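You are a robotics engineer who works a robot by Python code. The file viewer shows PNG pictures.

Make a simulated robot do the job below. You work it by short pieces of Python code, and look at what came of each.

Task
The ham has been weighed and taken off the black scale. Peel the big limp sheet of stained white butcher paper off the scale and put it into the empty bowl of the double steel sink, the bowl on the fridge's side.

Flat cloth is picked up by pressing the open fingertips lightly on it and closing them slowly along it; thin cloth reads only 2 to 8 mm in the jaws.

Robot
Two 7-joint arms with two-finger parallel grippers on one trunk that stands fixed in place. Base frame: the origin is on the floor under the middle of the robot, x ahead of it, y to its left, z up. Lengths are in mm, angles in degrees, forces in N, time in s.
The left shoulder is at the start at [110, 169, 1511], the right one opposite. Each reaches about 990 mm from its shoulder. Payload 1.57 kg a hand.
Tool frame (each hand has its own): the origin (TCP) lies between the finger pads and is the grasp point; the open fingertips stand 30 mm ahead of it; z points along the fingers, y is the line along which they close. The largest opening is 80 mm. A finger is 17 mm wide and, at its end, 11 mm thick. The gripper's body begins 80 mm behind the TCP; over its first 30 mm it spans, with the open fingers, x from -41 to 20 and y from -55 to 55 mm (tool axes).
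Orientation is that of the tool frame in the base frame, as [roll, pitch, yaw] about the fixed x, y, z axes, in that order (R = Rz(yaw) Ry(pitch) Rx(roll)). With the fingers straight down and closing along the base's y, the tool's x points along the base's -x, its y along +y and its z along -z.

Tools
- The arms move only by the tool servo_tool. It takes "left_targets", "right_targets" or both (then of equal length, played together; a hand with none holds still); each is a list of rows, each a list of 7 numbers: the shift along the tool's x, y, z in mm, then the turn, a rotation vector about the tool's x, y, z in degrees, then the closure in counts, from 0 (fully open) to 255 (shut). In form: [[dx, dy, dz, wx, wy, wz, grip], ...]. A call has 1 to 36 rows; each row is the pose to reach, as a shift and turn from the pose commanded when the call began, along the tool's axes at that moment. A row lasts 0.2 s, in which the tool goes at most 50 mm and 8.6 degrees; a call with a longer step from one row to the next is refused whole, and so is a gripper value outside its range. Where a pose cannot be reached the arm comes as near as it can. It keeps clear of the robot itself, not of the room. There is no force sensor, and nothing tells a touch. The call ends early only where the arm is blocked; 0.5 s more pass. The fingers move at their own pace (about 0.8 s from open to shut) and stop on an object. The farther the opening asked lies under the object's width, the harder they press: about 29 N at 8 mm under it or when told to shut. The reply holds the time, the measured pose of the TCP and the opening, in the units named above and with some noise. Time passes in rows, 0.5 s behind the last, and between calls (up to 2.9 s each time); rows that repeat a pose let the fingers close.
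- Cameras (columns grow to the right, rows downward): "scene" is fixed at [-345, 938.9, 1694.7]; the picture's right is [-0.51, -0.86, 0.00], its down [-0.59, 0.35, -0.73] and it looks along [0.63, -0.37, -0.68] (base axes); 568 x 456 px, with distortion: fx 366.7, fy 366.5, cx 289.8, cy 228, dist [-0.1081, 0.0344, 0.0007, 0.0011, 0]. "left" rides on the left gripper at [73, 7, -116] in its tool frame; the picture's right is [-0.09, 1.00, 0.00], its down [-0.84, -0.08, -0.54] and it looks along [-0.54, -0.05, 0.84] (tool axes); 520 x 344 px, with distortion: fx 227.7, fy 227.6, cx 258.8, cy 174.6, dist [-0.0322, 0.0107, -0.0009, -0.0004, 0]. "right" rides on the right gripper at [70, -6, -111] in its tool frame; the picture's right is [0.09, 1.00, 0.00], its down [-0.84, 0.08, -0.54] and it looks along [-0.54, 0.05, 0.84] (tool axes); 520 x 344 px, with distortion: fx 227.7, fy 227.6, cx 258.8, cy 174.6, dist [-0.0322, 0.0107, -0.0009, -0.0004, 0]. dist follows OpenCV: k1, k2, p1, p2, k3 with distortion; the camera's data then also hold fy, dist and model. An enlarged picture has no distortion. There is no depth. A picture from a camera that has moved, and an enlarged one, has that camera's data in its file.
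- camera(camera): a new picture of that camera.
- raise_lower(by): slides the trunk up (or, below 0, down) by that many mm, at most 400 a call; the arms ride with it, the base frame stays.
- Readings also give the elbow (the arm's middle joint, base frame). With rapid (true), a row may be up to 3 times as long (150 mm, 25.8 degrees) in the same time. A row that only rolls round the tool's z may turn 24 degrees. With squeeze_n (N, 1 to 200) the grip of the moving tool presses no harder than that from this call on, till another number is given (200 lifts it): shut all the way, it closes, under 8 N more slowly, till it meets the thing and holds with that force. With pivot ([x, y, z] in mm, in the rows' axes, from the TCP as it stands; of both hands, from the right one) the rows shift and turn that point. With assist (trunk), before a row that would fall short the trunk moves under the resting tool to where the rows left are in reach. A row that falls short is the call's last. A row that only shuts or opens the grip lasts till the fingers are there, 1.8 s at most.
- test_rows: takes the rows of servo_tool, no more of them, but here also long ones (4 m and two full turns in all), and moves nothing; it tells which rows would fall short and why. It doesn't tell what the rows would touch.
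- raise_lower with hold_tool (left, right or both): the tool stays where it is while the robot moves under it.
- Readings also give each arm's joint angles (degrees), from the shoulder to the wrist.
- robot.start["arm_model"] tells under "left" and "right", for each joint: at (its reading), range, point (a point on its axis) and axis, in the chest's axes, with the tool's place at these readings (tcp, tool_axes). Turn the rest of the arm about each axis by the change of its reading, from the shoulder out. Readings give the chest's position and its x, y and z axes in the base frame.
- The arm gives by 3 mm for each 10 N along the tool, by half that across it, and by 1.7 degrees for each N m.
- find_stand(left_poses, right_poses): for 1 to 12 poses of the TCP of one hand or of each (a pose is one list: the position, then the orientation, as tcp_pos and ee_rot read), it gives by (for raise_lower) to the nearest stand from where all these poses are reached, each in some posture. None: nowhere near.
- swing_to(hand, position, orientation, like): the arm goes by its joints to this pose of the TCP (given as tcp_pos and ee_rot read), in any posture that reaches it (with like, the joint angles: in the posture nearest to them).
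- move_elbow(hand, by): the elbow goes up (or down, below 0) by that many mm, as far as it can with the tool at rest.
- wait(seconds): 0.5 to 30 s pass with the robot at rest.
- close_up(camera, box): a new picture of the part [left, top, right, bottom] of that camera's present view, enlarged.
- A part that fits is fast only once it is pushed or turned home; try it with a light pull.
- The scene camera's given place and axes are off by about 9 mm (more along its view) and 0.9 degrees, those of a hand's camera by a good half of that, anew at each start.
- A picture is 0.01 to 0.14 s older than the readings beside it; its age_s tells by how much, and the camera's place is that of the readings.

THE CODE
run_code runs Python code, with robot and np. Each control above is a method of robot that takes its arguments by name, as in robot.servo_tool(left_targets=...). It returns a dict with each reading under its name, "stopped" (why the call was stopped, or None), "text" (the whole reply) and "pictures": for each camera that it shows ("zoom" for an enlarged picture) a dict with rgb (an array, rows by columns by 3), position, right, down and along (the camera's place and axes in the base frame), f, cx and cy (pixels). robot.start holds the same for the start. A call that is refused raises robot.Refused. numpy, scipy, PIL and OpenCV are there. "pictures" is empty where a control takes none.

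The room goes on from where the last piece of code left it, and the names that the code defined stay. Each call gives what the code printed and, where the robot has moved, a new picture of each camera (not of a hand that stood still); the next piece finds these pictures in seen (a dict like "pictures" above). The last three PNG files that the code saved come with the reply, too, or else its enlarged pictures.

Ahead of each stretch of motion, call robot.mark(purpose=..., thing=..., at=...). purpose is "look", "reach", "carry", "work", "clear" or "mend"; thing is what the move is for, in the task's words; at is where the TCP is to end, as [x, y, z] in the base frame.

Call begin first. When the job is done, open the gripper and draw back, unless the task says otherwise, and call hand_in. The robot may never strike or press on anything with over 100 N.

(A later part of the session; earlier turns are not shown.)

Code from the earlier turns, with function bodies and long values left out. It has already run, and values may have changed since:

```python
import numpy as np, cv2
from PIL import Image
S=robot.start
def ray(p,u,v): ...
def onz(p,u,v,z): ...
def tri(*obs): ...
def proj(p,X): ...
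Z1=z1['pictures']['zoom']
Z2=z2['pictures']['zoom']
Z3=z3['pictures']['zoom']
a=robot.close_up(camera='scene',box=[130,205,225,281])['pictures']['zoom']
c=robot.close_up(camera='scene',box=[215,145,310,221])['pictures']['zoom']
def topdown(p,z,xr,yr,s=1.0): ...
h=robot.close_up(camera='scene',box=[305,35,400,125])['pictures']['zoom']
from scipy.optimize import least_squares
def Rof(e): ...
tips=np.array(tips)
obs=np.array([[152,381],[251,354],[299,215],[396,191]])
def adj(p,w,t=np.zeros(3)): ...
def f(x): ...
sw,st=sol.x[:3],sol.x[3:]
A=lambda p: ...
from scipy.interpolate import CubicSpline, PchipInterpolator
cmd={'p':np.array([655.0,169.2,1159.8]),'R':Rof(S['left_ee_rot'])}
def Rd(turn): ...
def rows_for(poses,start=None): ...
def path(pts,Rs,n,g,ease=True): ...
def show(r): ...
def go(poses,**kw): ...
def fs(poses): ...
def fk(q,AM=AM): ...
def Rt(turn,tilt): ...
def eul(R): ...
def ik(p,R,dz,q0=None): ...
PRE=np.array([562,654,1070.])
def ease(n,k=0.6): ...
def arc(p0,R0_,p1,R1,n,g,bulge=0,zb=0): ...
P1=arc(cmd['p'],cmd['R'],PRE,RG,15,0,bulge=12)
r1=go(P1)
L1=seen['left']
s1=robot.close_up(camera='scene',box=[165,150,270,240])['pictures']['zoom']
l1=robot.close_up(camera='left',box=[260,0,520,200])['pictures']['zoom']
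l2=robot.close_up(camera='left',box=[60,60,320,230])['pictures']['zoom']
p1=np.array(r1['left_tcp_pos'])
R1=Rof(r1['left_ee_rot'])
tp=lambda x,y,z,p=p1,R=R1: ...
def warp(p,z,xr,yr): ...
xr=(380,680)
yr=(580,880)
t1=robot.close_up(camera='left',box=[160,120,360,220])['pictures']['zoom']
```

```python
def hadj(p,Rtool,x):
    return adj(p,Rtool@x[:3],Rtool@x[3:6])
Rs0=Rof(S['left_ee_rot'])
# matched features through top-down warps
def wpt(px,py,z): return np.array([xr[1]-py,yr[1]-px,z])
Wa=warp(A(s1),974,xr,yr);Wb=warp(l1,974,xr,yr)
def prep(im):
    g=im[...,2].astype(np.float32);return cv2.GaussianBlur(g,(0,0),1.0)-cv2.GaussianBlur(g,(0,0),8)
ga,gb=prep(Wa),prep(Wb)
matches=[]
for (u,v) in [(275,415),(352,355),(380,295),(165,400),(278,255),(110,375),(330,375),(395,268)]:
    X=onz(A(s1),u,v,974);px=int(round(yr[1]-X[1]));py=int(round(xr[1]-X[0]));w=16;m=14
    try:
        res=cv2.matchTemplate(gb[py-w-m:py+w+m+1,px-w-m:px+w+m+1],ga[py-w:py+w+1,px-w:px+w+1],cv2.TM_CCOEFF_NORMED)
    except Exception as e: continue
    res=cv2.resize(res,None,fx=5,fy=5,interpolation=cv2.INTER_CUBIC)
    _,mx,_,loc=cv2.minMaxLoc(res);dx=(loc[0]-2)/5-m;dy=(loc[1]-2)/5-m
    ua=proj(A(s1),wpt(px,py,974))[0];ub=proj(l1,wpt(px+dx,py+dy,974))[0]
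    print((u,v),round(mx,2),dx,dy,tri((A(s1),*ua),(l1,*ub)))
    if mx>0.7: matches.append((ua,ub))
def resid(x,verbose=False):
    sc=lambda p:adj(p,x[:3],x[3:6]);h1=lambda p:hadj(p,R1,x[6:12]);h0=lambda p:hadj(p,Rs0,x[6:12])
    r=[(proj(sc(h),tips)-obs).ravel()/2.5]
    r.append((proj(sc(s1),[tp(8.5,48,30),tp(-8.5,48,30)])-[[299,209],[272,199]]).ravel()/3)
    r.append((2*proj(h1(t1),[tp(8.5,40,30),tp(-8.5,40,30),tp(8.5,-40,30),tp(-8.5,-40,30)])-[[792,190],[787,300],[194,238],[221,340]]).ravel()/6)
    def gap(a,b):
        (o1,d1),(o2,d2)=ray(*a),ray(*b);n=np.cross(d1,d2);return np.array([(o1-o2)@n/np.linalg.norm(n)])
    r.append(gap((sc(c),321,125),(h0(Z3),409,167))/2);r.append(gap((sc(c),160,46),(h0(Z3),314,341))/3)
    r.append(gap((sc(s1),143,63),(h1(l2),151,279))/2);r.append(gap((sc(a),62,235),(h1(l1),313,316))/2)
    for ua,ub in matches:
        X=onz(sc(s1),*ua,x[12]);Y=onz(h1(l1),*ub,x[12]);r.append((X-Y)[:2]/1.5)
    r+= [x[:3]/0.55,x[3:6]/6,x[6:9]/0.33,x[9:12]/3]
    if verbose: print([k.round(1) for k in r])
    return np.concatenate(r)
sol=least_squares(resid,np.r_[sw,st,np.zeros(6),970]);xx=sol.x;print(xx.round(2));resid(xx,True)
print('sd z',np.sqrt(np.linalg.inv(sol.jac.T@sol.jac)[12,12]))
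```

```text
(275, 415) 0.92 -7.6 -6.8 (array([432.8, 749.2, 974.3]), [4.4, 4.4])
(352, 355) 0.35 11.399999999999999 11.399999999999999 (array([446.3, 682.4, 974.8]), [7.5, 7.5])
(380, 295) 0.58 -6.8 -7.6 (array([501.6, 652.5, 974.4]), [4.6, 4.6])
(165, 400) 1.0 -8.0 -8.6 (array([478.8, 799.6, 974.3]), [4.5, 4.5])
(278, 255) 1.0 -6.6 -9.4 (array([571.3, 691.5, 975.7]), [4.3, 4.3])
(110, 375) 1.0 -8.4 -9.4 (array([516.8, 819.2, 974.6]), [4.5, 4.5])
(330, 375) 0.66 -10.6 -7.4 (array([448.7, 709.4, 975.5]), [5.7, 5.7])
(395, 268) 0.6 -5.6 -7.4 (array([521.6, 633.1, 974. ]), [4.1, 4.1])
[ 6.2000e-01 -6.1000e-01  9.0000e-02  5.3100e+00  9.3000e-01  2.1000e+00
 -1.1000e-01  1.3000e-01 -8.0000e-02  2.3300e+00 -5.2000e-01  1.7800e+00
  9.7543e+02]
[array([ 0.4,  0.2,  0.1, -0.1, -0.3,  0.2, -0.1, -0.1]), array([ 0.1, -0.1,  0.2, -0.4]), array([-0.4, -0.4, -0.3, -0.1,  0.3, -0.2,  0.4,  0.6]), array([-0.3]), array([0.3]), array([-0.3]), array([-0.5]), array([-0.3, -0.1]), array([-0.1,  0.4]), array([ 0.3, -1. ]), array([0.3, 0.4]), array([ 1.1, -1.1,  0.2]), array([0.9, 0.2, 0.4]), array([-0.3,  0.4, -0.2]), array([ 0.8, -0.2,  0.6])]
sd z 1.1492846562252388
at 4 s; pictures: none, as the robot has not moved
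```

```python
A=lambda p:adj(p,xx[:3],xx[3:6])
P=np.array([onz(A(Z1),u,v,z) for u,v,z in [(453,85,961),(374,351,961),(54,326,961),(209,72,961)]]);print(P.round(0),P.mean(0),np.linalg.norm(P-np.roll(P,1,0),axis=1))
e=P[0]-P[1]+P[3]-P[2];print(np.degrees(np.arctan2(e[1],e[0])))
print('display',[onz(A(Z1),u,v,965).round(0) for u,v in [(455,148),(498,158),(478,282),(424,262)]])
for z in (906,):
    print([onz(A(Z2),u,v,z).round(0).tolist() for u,v in [(150,108),(250,60),(380,113),(470,225),(50,250),(120,420),(400,345),(470,295)]])
for z in (700,720,740,760): print(z,onz(A(Z2),247,286,z).round(0))
print(robot.camera(camera='left').get('left_tcp_pos'))
G=np.array([574,671,1003.]);RG=Rt(53,24)
D=[(PRE+(G-PRE)*np.array([a_,a_,b_]),RG,0) for a_,b_ in [(0.2,0.15),(0.55,0.42),(0.85,0.66),(1,0.83),(1,0.92),(1,0.97),(1,1)]]
print(robot.test_rows(left_targets=rows_for(D))['text'])
```

```text
[[681. 443. 961.]
 [333. 710. 961.]
 [518. 952. 961.]
 [864. 684. 961.]] [598.83560103 697.19616866 961.        ] [301.72620929 438.52538582 305.31187036 438.12431577]
-37.62436945945984
display [array([563., 503., 965.]), array([522., 472., 965.]), array([360., 586., 965.]), array([413., 618., 965.])]
[[216.0, 758.0, 906.0], [217.0, 610.0, 906.0], [61.0, 515.0, 906.0], [-107.0, 523.0, 906.0], [104.0, 931.0, 906.0], [-85.0, 932.0, 906.0], [-166.0, 668.0, 906.0], [-164.0, 576.0, 906.0]]
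700 [ 39. 723. 700.]
720 [ 32. 727. 720.]
740 [ 24. 732. 740.]
760 [ 16. 736. 760.]
None
every row is in reach
at 4 s; pictures: scene
```

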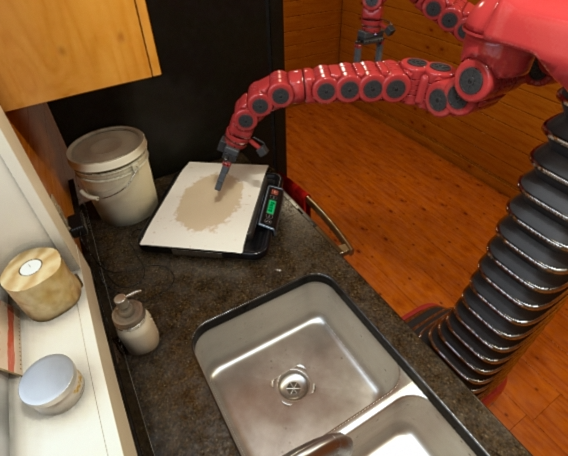

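```python
robot.mark(purpose='reach',thing='butcher paper',at=G.tolist())
r2=go(D)
s2=robot.close_up(camera='scene',box=[190,160,290,240])['pictures']['zoom']
l3=robot.close_up(camera='left',box=[160,100,360,220])['pictures']['zoom']
```

```text
{'stopped': None, 'clock': 6.2, 'left_tcp_pos': [572.7, 671.6, 1008.5], 'left_ee_rot': [179.9, 24.1, -127.4], 'left_gripper_width': 80.0, 'left_joint angles': [16.4, 28.2, 20.2, -1.6, 6.1, -18.4, -5.8], 'left_elbow': [407.4, 431.7, 1291.0], 'chest position': [2.7, 0.7, 1415.7]}
at 6 s; pictures: scene, left, 041_zoom.png, 042_zoom.png
```

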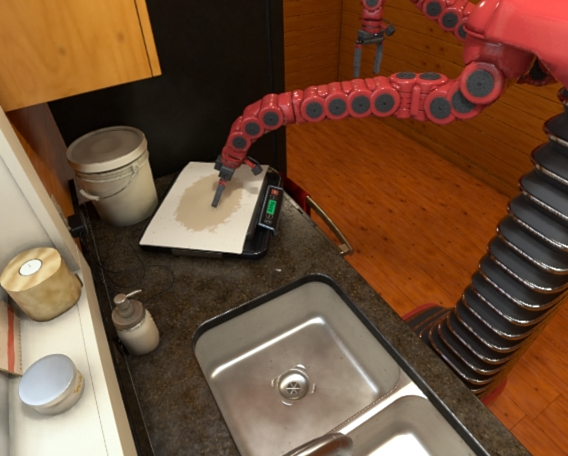

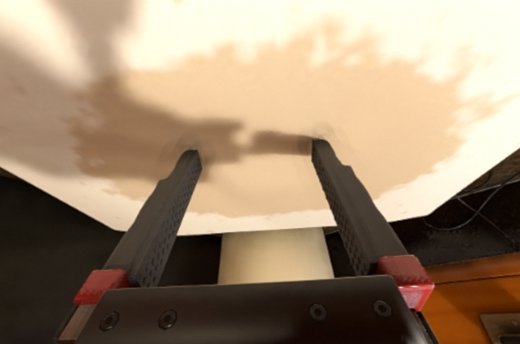

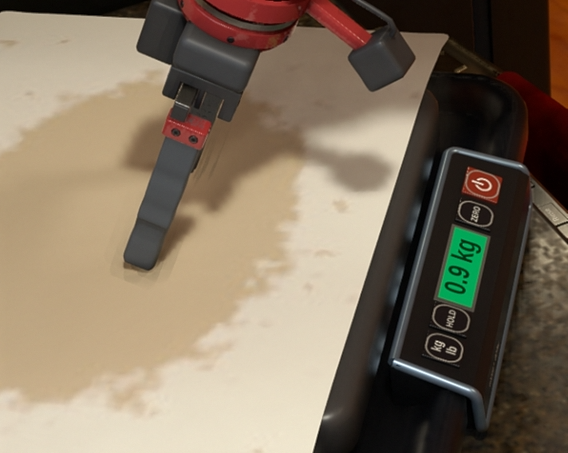

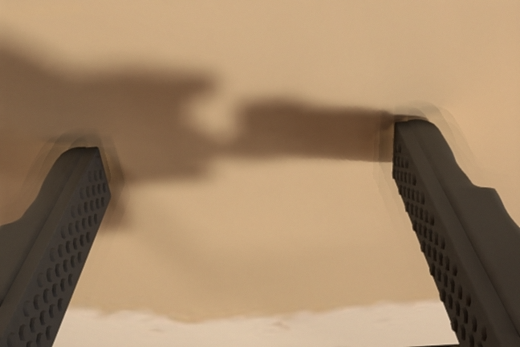

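```python
robot.mark(purpose='reach',thing='butcher paper',at=G.tolist())
r3=go([(G,RG,g) for g in np.linspace(0,255,12)[1:]])
s3=robot.close_up(camera='scene',box=[135,140,300,270])['pictures']['zoom']
l4=robot.close_up(camera='left',box=[130,70,390,240])['pictures']['zoom']
```

```text
{'stopped': None, 'clock': 12.4, 'left_tcp_pos': [572.2, 672.4, 1006.9], 'left_ee_rot': [-179.8, 24.1, -126.6], 'left_gripper_width': 2.3, 'left_joint angles': [16.8, 28.1, 20.0, -1.4, 6.1, -18.6, -4.8], 'left_elbow': [405.1, 436.2, 1296.5], 'chest position': [2.7, 0.9, 1415.6]}
at 12 s; pictures: scene, left, 045_zoom.png, 046_zoom.png
```

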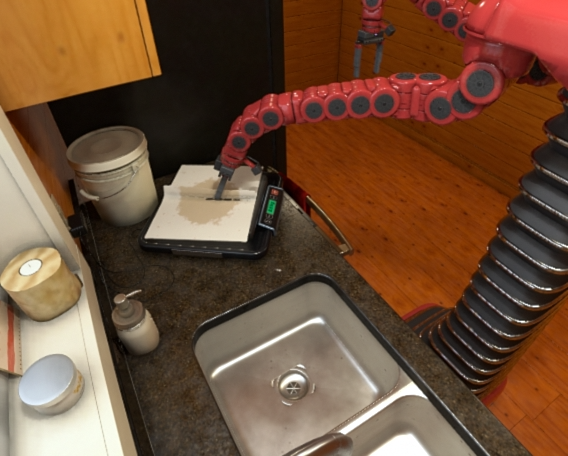

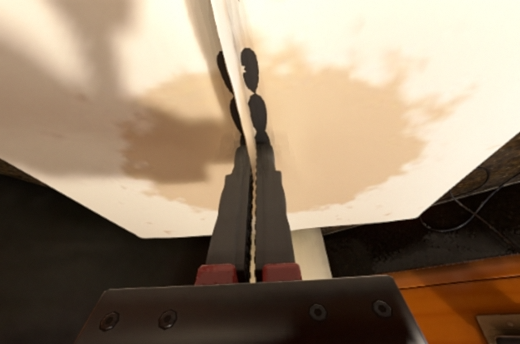

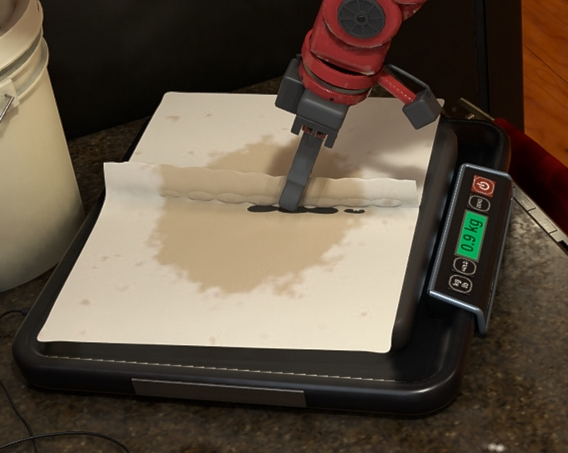

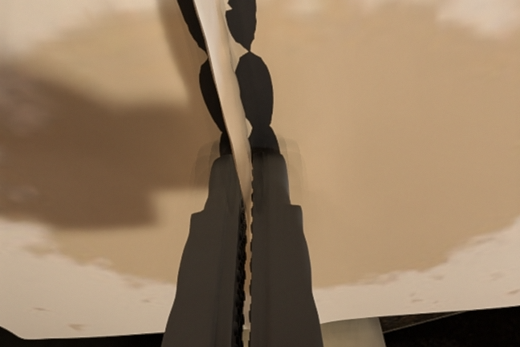

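```python
def thru(keys,n,g,k=0.6):
    # keys: (pos,turn,tilt); smooth path from the commanded pose
    K=np.array([[*p,a_,b_] for p,a_,b_ in keys],float)
    s=np.r_[0,np.cumsum(np.linalg.norm(np.diff(K[:,:3],axis=0),axis=1))];s/=s[-1]
    f=PchipInterpolator(s,K)
    return [(f(t)[:3],Rt(*f(t)[3:]),g) for t in ease(n,k)]
for top,tl in (([545,640,1250],15),([530,625,1260],12),([520,615,1270],9),([540,640,1230],18)):
    U=thru([(G,53,24),([568,664,1100],53,23),(top,53,tl)],12,255)
    print(top,tl,robot.test_rows(left_targets=rows_for(U))['text'])
```

```text
[545, 640, 1250] 15 every row is in reach
[530, 625, 1260] 12 every row is in reach
[520, 615, 1270] 9 every row is in reach
[540, 640, 1230] 18 every row is in reach
at 15 s; pictures: scene
```

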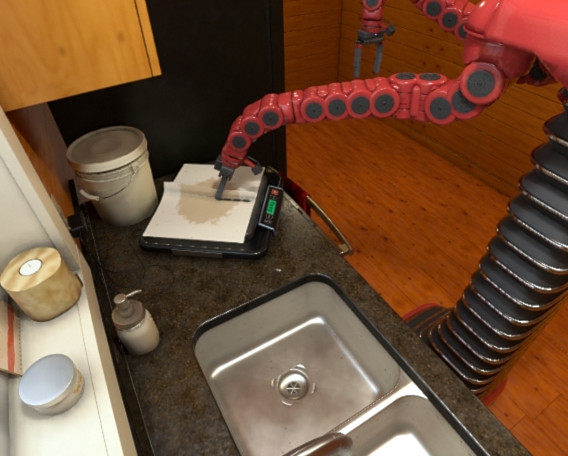

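```python
TOP=np.array([545,640,1250.])
U=thru([(G,53,24),([568,664,1100],53,23),(TOP,53,15)],13,255,k=0.75)
robot.mark(purpose='carry',thing='butcher paper',at=TOP.tolist())
r4=go(U)
s4=robot.close_up(camera='scene',box=[110,60,340,270])['pictures']['zoom']
```

```text
{'stopped': None, 'clock': 18.6, 'left_tcp_pos': [543.8, 641.7, 1251.4], 'left_ee_rot': [-179.9, 14.8, -126.9], 'left_gripper_width': 2.2, 'left_joint angles': [14.1, 34.8, 21.2, 5.1, -8.8, -35.2, -7.2], 'left_elbow': [408.7, 419.8, 1447.0], 'chest position': [3.8, 2.3, 1415.9]}
at 19 s; pictures: scene, left, 054_zoom.png
```

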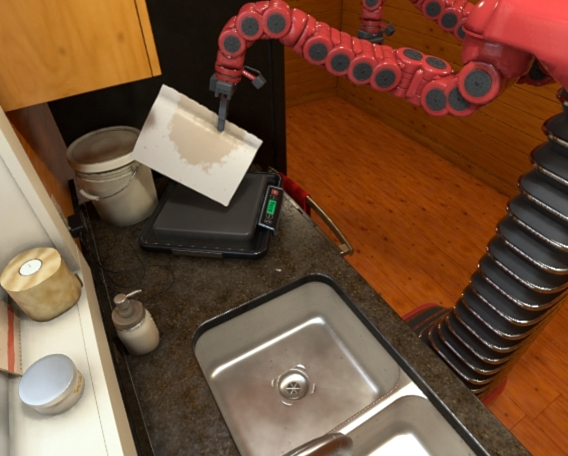

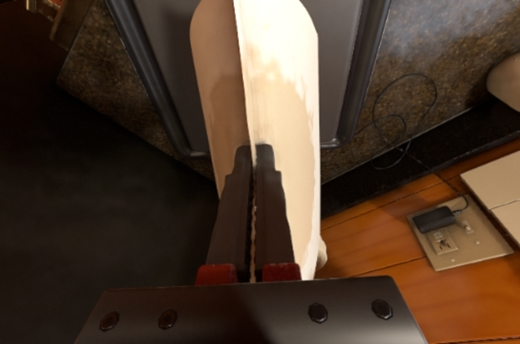

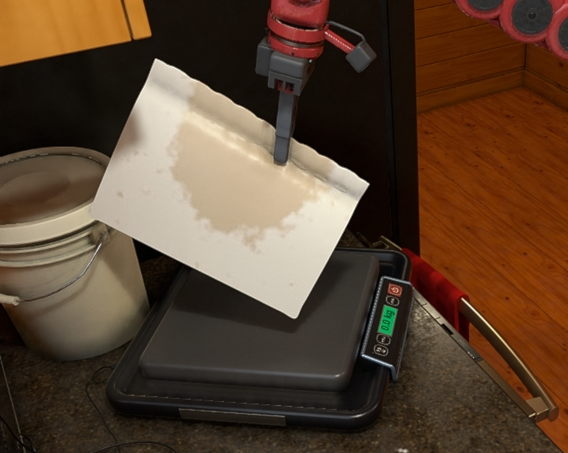

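```python
p4=np.array(r4['left_tcp_pos']);R4=Rof(r4['left_ee_rot'])
def onplane(p,u,v,p0,n):
    o,d=ray(p,u,v);return o+d*((p0-o)@n)/(d@n)
for nm,(u,v),off in [('ridge out',(156,59),0),('ridge in',(369,184),0),('low out',(91,216),25),('low in',(296,319),25),('low out',(91,216),45),('low in',(296,319),45)]:
    X=onplane(A(s4),u,v,p4+R4[:,1]*off,R4[:,1]);print(nm,off,X.round(0),(R4.T@(X-p4)).round(0))
l5=robot.close_up(camera='left',box=[130,0,390,300])['pictures']['zoom']
```

```text
ridge out 0 [ 630.  757. 1348.] [-164.    0.  -57.]
ridge in 0 [ 479.  555. 1191.] [120.   0.  31.]
low out 25 [ 696.  886. 1135.] [-247.   25.  186.]
low in 25 [533. 668. 969.] [ 58.  25. 276.]
low out 45 [ 672.  887. 1148.] [-238.   45.  169.]
low in 45 [513. 674. 986.] [ 61.  45. 258.]
at 22 s; pictures: 056_zoom.png
```

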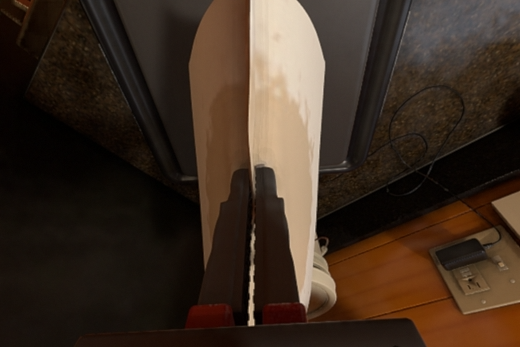

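```python
H=lambda p,R:hadj(p,R,xx[6:12])
s5=robot.close_up(camera='scene',box=[110,60,340,270])['pictures']['zoom']
s6=robot.close_up(camera='scene',box=[180,150,280,230])['pictures']['zoom']
X,e=tri((A(s4),296,319),(H(l5,R4),324,60));print(X,e,R4.T@(X-p4))
Lf=robot.camera(camera='left')['pictures']['left']
im=Lf['rgb'].copy()
im=cv2.resize(im,None,fx=2,fy=2,interpolation=cv2.INTER_CUBIC)
for (u,v),col in (((296,319),(255,0,0)),((91,216),(0,255,0)),((369,184),(0,0,255))):
    for off in range(0,100,10):
        X=onplane(A(s4),u,v,p4+R4[:,1]*off,R4[:,1]);uv=proj(H(Lf,R4),X)[0]*2
        cv2.circle(im,(int(uv[0]),int(uv[1])),3,col,-1)
Image.fromarray(im).save('e.png');Image.fromarray(s5['rgb']).save('s5.png');Image.fromarray(s6['rgb']).save('s6.png')
```

```text
[ 481.4  692.6 1019.5] [9.2, 9.2] [ 56.10756102  80.8543468  224.89263261]
at 25 s; pictures: e.png, s5.png, s6.png
```

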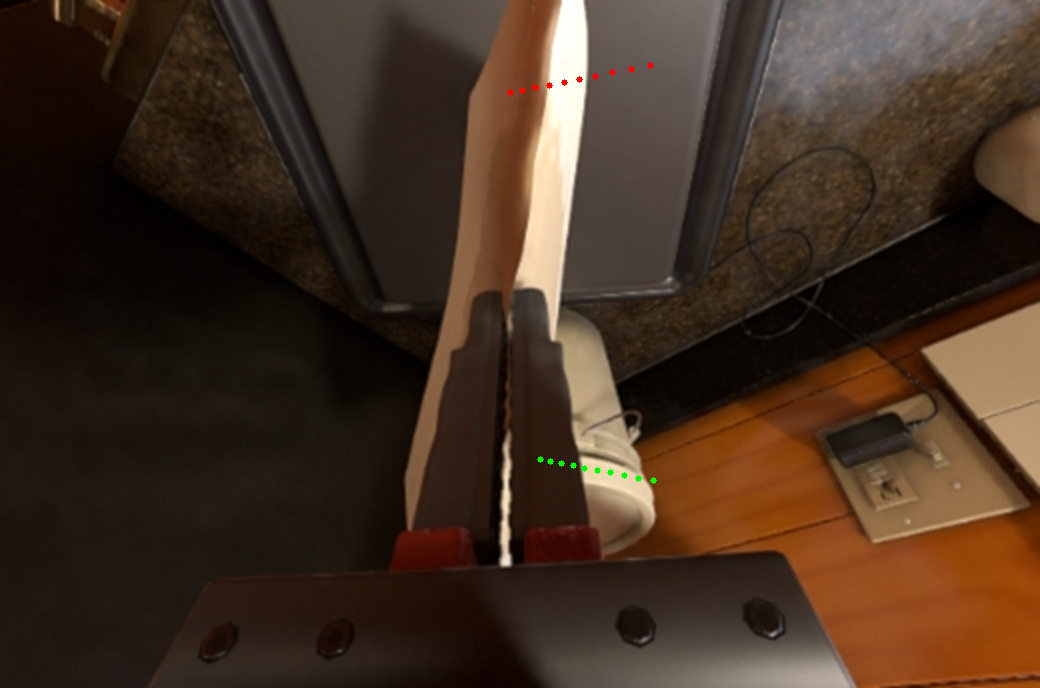

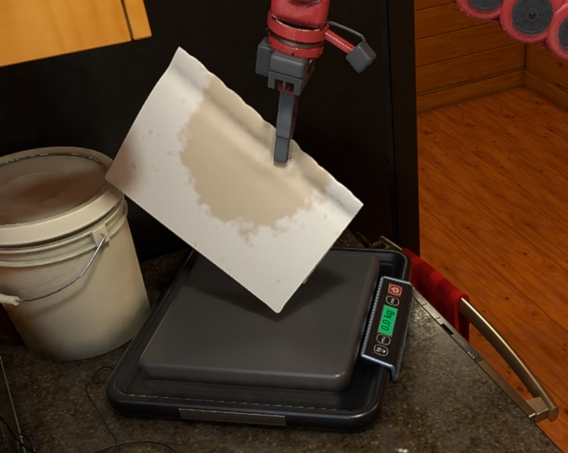

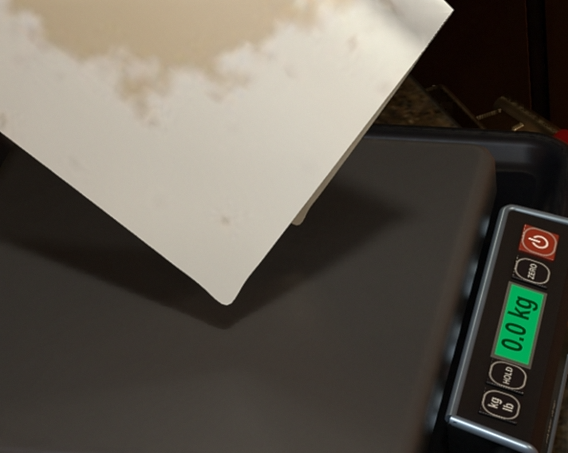

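```python
cands=[[(TOP,53,15),([440,680,1262],48,10),([250,745,1255],30,3),([-10,740,1210],5,-10)],
[(TOP,53,15),([440,690,1258],48,10),([250,755,1245],30,3),([-10,750,1200],5,-5)],
[(TOP,53,15),([440,700,1255],50,12),([250,765,1240],35,6),([-10,755,1200],10,0)],
[(TOP,53,15),([440,700,1252],55,12),([250,765,1240],55,6),([0,750,1210],55,3)]]
ch=None
for k in cands:
    C=thru(k,19,255,k=0.6)
    t=robot.test_rows(left_targets=rows_for(C))['text'];print(k[-1],t)
    if t.startswith('every row'): ch=k;break
if ch:
    robot.mark(purpose='carry',thing='butcher paper',at=[float(v) for v in ch[-1][0]])
    r5=go(C)
    s7=robot.close_up(camera='scene',box=[170,130,470,456])['pictures']['zoom']
```

```text
([-10, 740, 1210], 5, -10) every row is in reach
{'stopped': None, 'clock': 31.9, 'left_tcp_pos': [-10.6, 739.7, 1211.8], 'left_ee_rot': [-179.6, -10.3, -175.0], 'left_gripper_width': 1.9, 'left_joint angles': [64.2, 36.3, 21.2, 1.7, -23.7, -35.9, -108.0], 'left_elbow': [103.2, 562.8, 1445.7], 'chest position': [3.2, 3.2, 1408.4]}
at 32 s; pictures: scene, left, 062_zoom.png
```

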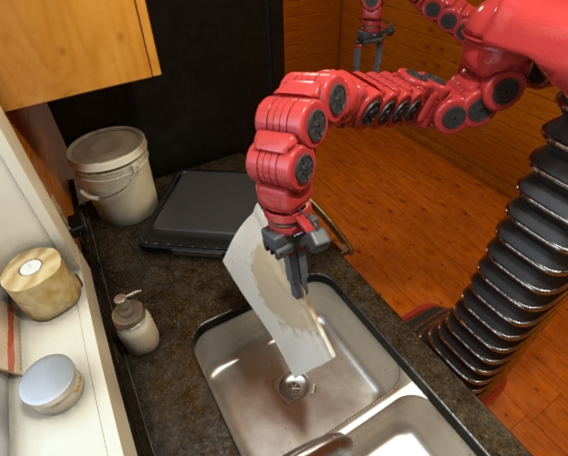

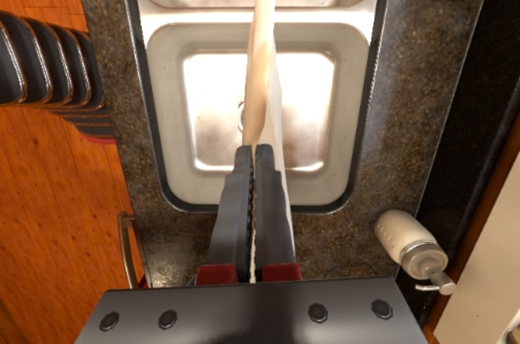

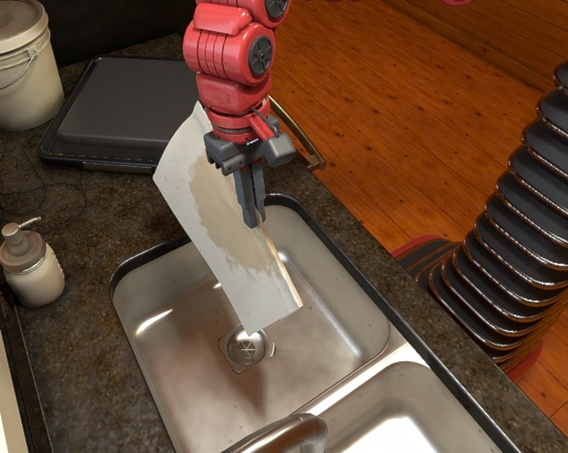

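```python
p5=np.array(r5['left_tcp_pos']);R5=Rof(r5['left_ee_rot']);L5=seen['left']
for nm,(u,v),off in [('ridge out',(198,102),0),('ridge in',(302,306),0),('ridge in',(302,306),10),('low out',(152,178),25),('low in',(250,333),25),('low out',(152,178),45),('low in',(250,333),45)]:
    X=onplane(A(s7),u,v,p5+R5[:,1]*off,R5[:,1]);print(nm,off,X.round(0),(R5.T@(X-p5)).round(0),proj(H(L5,R5),X).round(0))
print([onz(H(L5,R5),u,v,906).round(0).tolist() for u,v in [(205,211),(315,211),(152,120),(368,120),(200,24),(320,26)]])
print([onz(H(L5,R5),u,v,730).round(0).tolist() for u,v in [(205,170),(315,170),(188,120),(332,120),(200,54),(320,54)]])
print(tri((A(s7),246,347),(H(L5,R5),256,116)))
s8=robot.close_up(camera='scene',box=[170,130,470,456])['pictures']['zoom']
l8=robot.close_up(camera='left',box=[110,0,410,290])['pictures']['zoom']
```

```text
ridge out 0 [ 101.  750. 1312.] [ -93.   -0. -118.] [[281. 536.]]
ridge in 0 [-116.  730. 1125.] [ 89.   0. 105.] [[249.  10.]]
ridge in 10 [-126.  739. 1150.] [102.  10.  81.] [[260. -18.]]
low out 25 [ 259.  788. 1040.] [-299.   25.  120.] [[288. 279.]]
low in 25 [-40. 760. 943.] [-21.  25. 269.] [[275.  96.]]
low out 45 [ 199.  803. 1106.] [-230.   45.   65.] [[306. 285.]]
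low in 45 [ -70.  778. 1018.] [ 21.  45. 200.] [[292.  76.]]
[[204.0, 613.0, 906.0], [202.0, 856.0, 906.0], [5.0, 530.0, 906.0], [4.0, 937.0, 906.0], [-151.0, 637.0, 906.0], [-147.0, 833.0, 906.0]]
[[176.0, 574.0, 730.0], [174.0, 890.0, 730.0], [33.0, 541.0, 730.0], [32.0, 922.0, 730.0], [-124.0, 588.0, 730.0], [-123.0, 875.0, 730.0]]
(array([ 27.5, 724.7, 714.4]), [4.0, 4.0])
at 35 s; pictures: 064_zoom.png, 065_zoom.png
```

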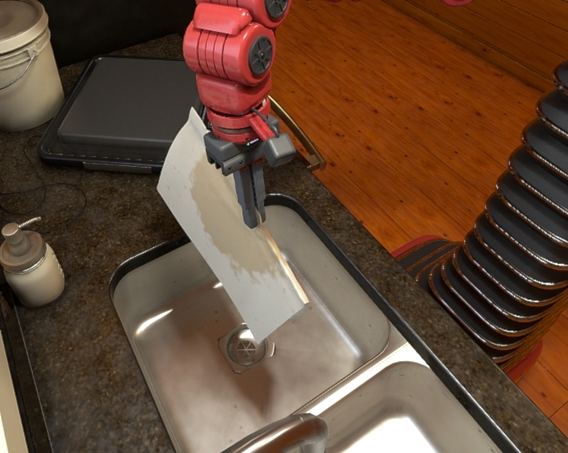

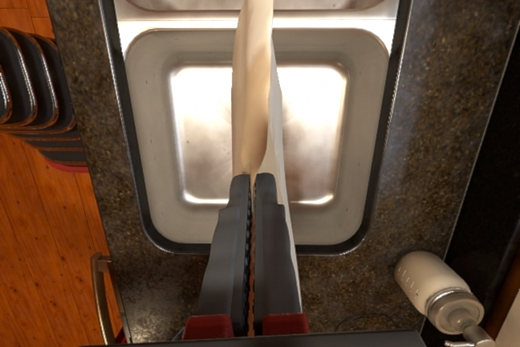

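```python
P0=cmd['p'].copy()
cands=[([(P0,5,-10),([-18,748,1135],2,-27),([-18,758,1050],0,-37),([-12,765,975],0,-40)],[([-8,745,900],0,-38),([-5,690,845],0,-35)]),
([(P0,5,-10),([-22,742,1135],4,-22),([-22,748,1050],3,-32),([-15,750,975],2,-36)],[([-10,725,900],0,-34),([-5,680,850],0,-30)]),
([(P0,5,-10),([-30,735,1135],12,-18),([-32,730,1050],20,-25),([-28,730,975],20,-28)],[([-15,710,900],15,-28),([-5,675,850],10,-25)])]
ch=None
for k,k2 in cands:
    C=thru(k,10,255,k=0.6)
    t=robot.test_rows(left_targets=rows_for(C))['text'];print(k[-1],t)
    print('   then',robot.test_rows(left_targets=rows_for(C+thru([k[-1]]+k2,7,255)))['text'])
    if t.startswith('every row'): ch=k;break
if ch:
    robot.mark(purpose='carry',thing='butcher paper',at=[float(v) for v in ch[-1][0]])
    r6=go(C)
    s9=robot.close_up(camera='scene',box=[170,200,470,456])['pictures']['zoom']
```

```text
([-12, 765, 975], 0, -40) left hand would fall short: row 9, 10 (row 9: the arm can't take that pose from this posture; short by 10.0 mm and 0.0 degrees; the last pose is in reach with the trunk moved by -50.0 mm; with assist the robot looks for a place from which the rows are in reach)
   then left hand would fall short: row 9, 10, 11, 12, 13, 14, 15 (row 9: the arm can't take that pose from this posture; short by 10.0 mm and 0.0 degrees; another posture of the arm reaches the last pose; with assist the robot looks for a place from which the rows are in reach)
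([-15, 750, 975], 2, -36) every row is in reach
   then every row is in reach
{'stopped': None, 'clock': 40.7, 'left_tcp_pos': [-17.6, 750.8, 977.9], 'left_ee_rot': [-180.0, -36.0, -177.9], 'left_gripper_width': 2.1, 'left_joint angles': [76.2, 25.2, 6.5, 0.9, -32.8, -27.7, -81.8], 'left_elbow': [147.8, 568.6, 1249.2], 'chest position': [1.9, 1.9, 1414.6]}
at 41 s; pictures: scene, left, 071_zoom.png
```

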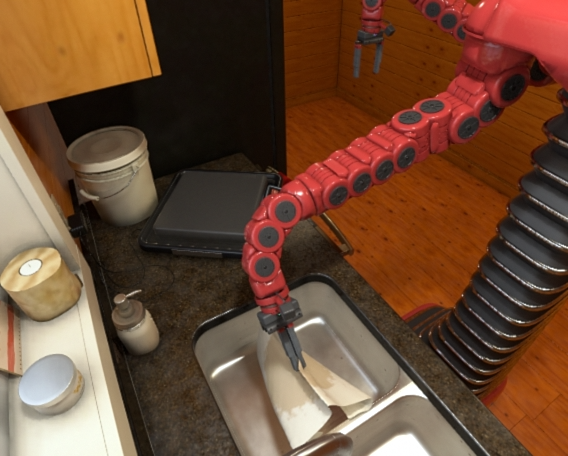

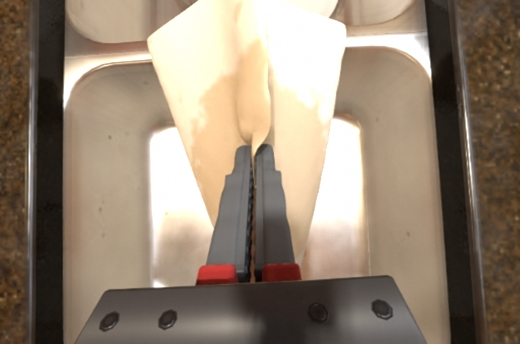

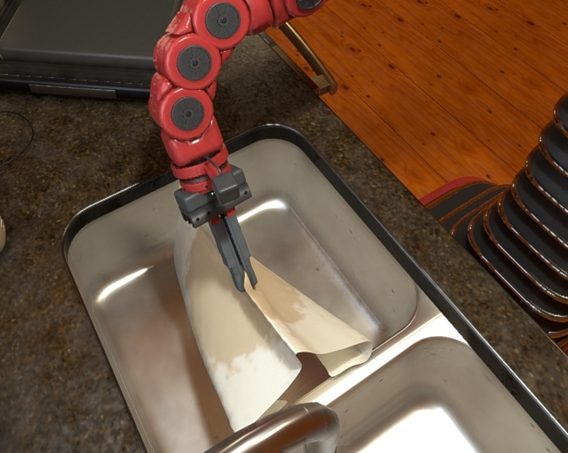

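```python
p6=np.array(r6['left_tcp_pos']);R6=Rof(r6['left_ee_rot']);L6=seen['left']
print(tri((A(s9),372,345),(H(L6,R6),148,38)))
print(tri((A(s9),302,365),(H(L6,R6),346,25)))
print(tri((A(s9),236,432),(H(L6,R6),346,25)))
print(tri((A(s9),330,378),(H(L6,R6),148,38)))
s10=robot.close_up(camera='scene',box=[235,300,405,456])['pictures']['zoom']
l10=robot.camera(camera='left')['pictures']['left']
Image.fromarray(cv2.resize(l10['rgb'],None,fx=2,fy=2,interpolation=cv2.INTER_CUBIC)).save('l10.png');Image.fromarray(cv2.resize(s10['rgb'],None,fx=1.5,fy=1.5,interpolation=cv2.INTER_CUBIC)).save('s10.png')
```

```text
(array([-158.5,  644.6,  912.4]), [1.2, 1.2])
(array([-131.4,  778.7,  976.9]), [35.9, 35.9])
(array([-154.8,  833.6,  913.1]), [2.4, 2.4])
(array([-154. ,  682.3,  918.9]), [30.1, 30.1])
at 44 s; pictures: l10.png, s10.png
```

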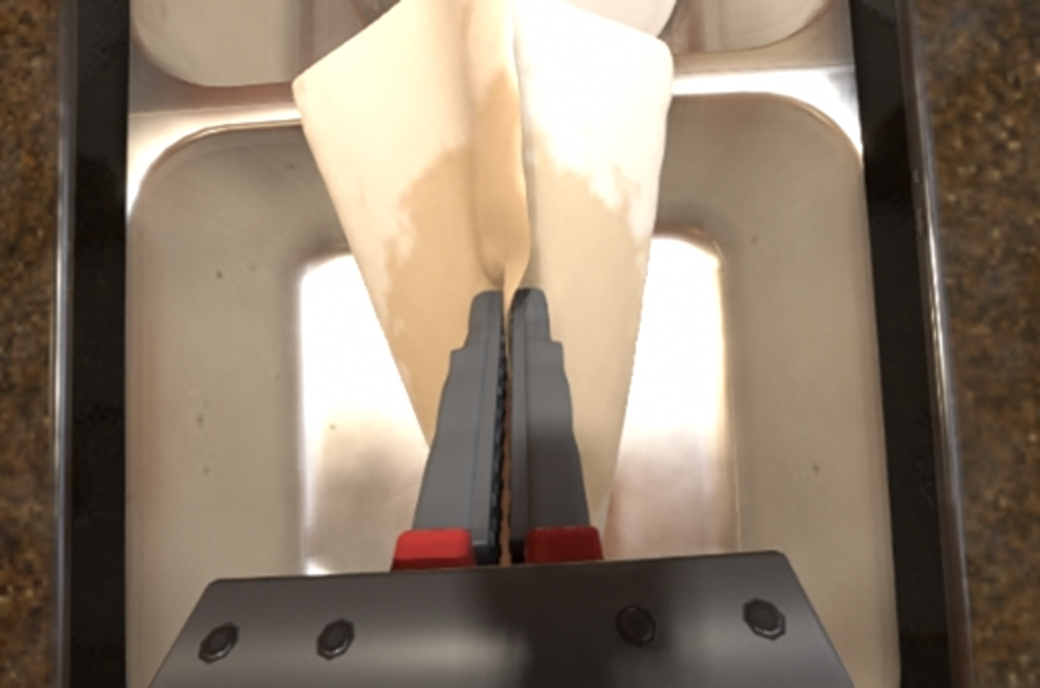

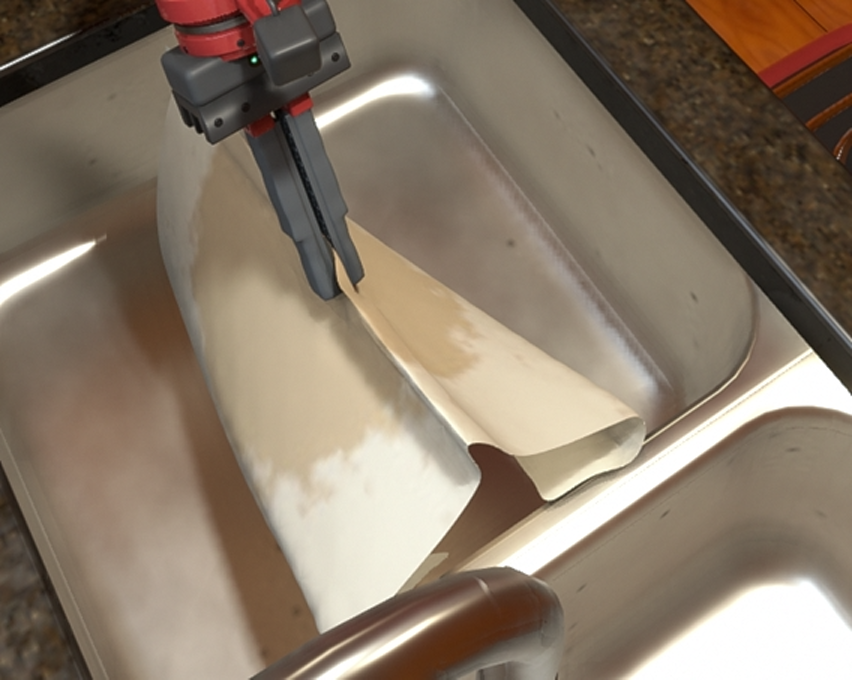

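```python
k=[(cmd['p'].copy(),2,-36),([8,748,977],2,-33),([26,745,968],2,-30)]
C=thru(k,5,255,k=0.6)
t=robot.test_rows(left_targets=rows_for(C))['text'];print(t)
if t.startswith('every row'):
    robot.mark(purpose='mend',thing='butcher paper',at=[26,745,968])
    r7=go(C)
    s11=robot.close_up(camera='scene',box=[190,260,430,456])['pictures']['zoom']
```

```text
every row is in reach
{'stopped': None, 'clock': 48.1, 'left_tcp_pos': [23.9, 745.0, 970.4], 'left_ee_rot': [-179.8, -30.2, -178.1], 'left_gripper_width': 2.2, 'left_joint angles': [71.4, 23.0, 8.5, 4.8, -24.0, -30.5, -85.5], 'left_elbow': [160.7, 559.3, 1230.2], 'chest position': [1.3, 1.8, 1416.3]}
at 48 s; pictures: scene, left, 077_zoom.png
```

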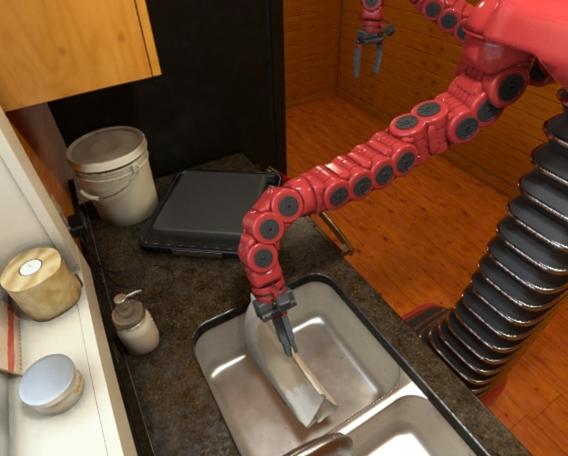

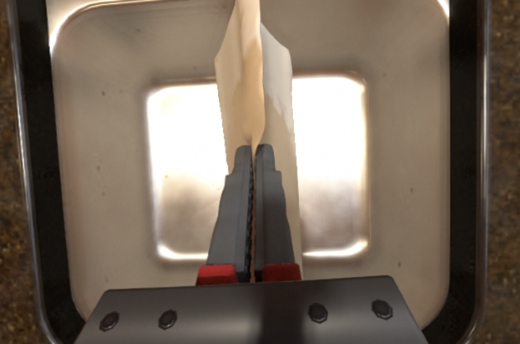

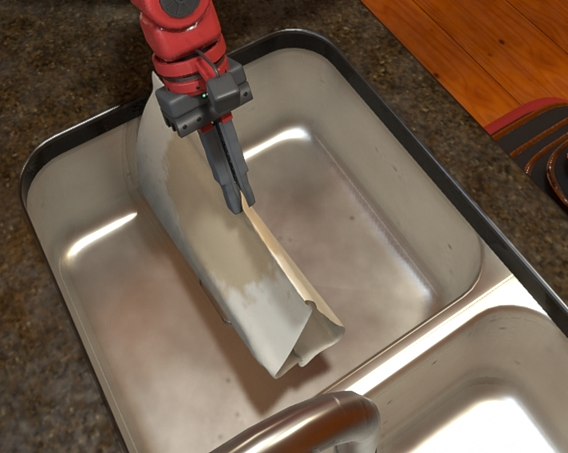

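```python
p7=np.array(r7['left_tcp_pos']);R7=Rof(r7['left_ee_rot']);L7=seen['left']
print(onplane(A(s11),152,72,p7,R7[:,1]),onplane(A(s11),310,303,p7,R7[:,1]))
print(tri((A(s11),344,330),(H(L7,R7),216,55)),tri((A(s11),276,376),(H(L7,R7),290,52)))
ch=None
for e in ([([14,728,905],1,-32),([10,675,835],0,-32)],[([14,725,905],1,-31),([10,675,850],0,-30)],[([14,720,910],1,-30),([10,665,865],0,-28)]):
    k=[(cmd['p'].copy(),2,-30)]+e
    C=thru(k,9,255,k=0.6)
    t=robot.test_rows(left_targets=rows_for(C))['text'];print(t)
    if t.startswith('every row'): ch=k;break
if ch:
    robot.mark(purpose='carry',thing='butcher paper',at=[float(v) for v in ch[-1][0]])
    r8=go(C)
    s12=robot.close_up(camera='scene',box=[190,260,430,456])['pictures']['zoom']
```

```text
[194.46251505 750.93966334 964.33387342] [-108.05790628  740.35619912  959.02576753]
(array([-111.8,  695.7,  843.7]), [1.0, 1.0]) (array([-111.4,  779. ,  841.3]), [2.3, 2.3])
every row is in reach
{'stopped': None, 'clock': 54.1, 'left_tcp_pos': [7.7, 673.9, 837.3], 'left_ee_rot': [-179.8, -32.3, 179.8], 'left_gripper_width': 2.0, 'left_joint angles': [71.1, 15.3, 8.2, 8.2, -20.8, -28.1, -80.6], 'left_elbow': [143.7, 488.9, 1115.0], 'chest position': [2.7, 0.8, 1413.0]}
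at 54 s; pictures: scene, left, 081_zoom.png
```

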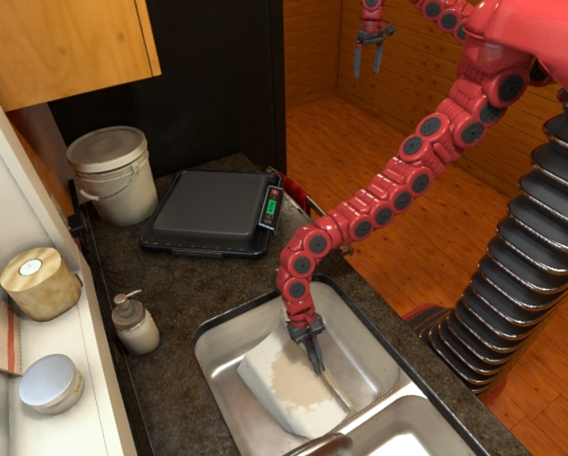

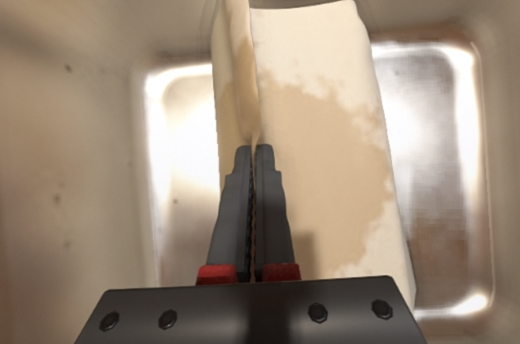

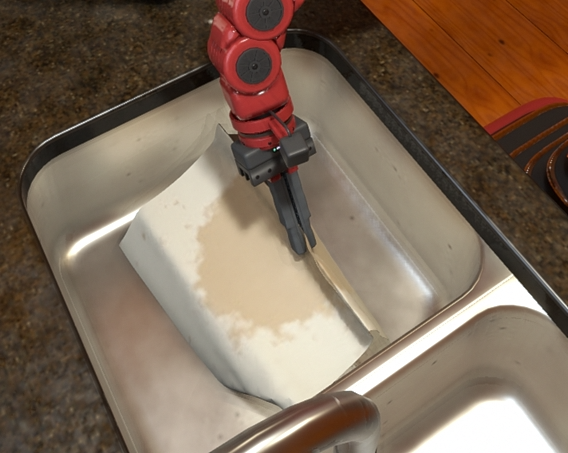

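```python
Pq=cmd['p'].copy()
END=np.array([60,700,1120.])
C=[(Pq,cmd['R'],0)]+thru([(Pq,0,-32),([35,678,920],0,-29),(END,5,-15)],10,0,k=0.7)
t=robot.test_rows(left_targets=rows_for(C))['text'];print(t)
if t.startswith('every row'):
    robot.mark(purpose='clear',thing='butcher paper',at=END.tolist())
    r9=go(C)
    s13=robot.close_up(camera='scene',box=[190,260,430,456])['pictures']['zoom']
```

```text
every row is in reach
{'stopped': None, 'clock': 61.2, 'left_tcp_pos': [59.0, 702.0, 1122.1], 'left_ee_rot': [179.9, -15.0, -174.9], 'left_gripper_width': 79.4, 'left_joint angles': [39.1, 24.9, 34.0, 8.8, -0.6, -38.9, -101.2], 'left_elbow': [163.5, 518.1, 1330.2], 'chest position': [3.9, 3.5, 1415.3]}
at 61 s; pictures: scene, left, 085_zoom.png
```

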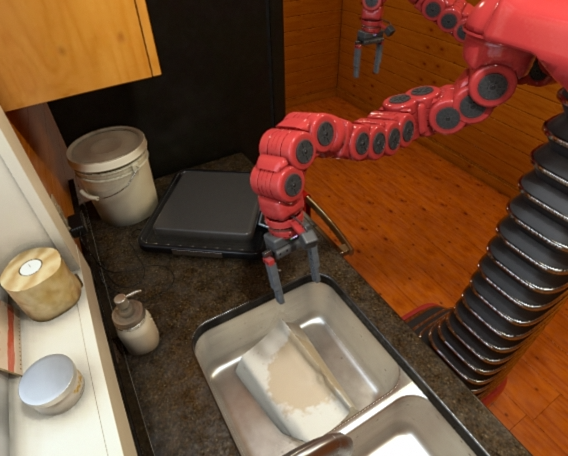

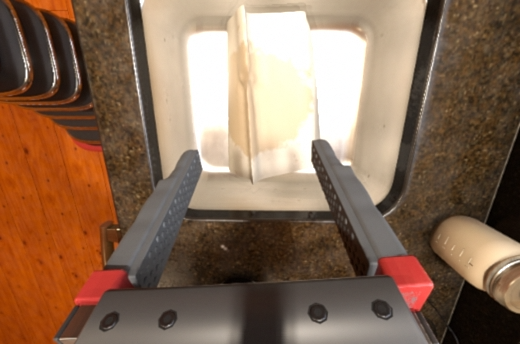

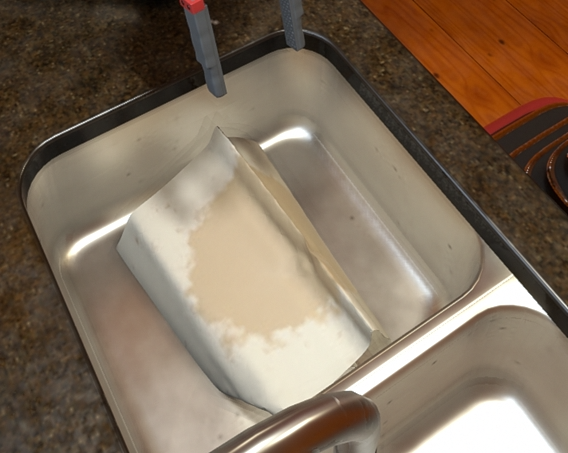

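```python
R9=Rof(r9['left_ee_rot']);L9=seen['left']
print(tri((A(s13),219,127),(H(L9,R9),253,183)),tri((A(s13),372,333),(H(L9,R9),243,5)))
f1=robot.close_up(camera='scene',box=[190,260,430,456])['pictures']['zoom']
f2=robot.close_up(camera='scene',box=[125,140,305,285])['pictures']['zoom']
f3=robot.close_up(camera='left',box=[120,0,440,230])['pictures']['zoom']
```

```text
(array([161.9, 685.1, 844.4]), [1.0, 1.0]) (array([-128.6,  671.7,  843.2]), [0.1, 0.1])
at 61 s; pictures: 087_zoom.png, 088_zoom.png, 089_zoom.png
```

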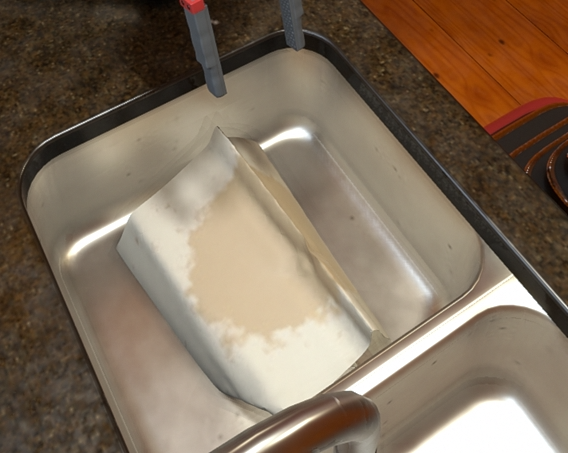

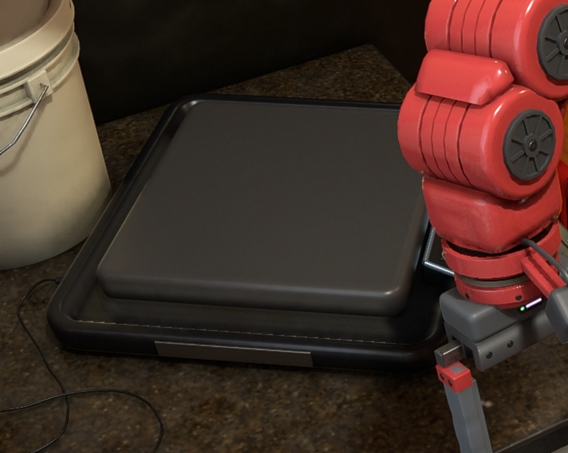

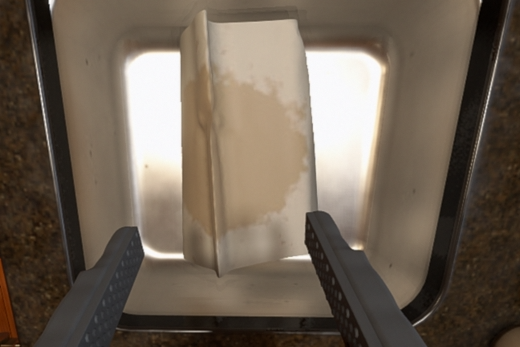

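Request:
hand_in()

```text
Handed in.
```

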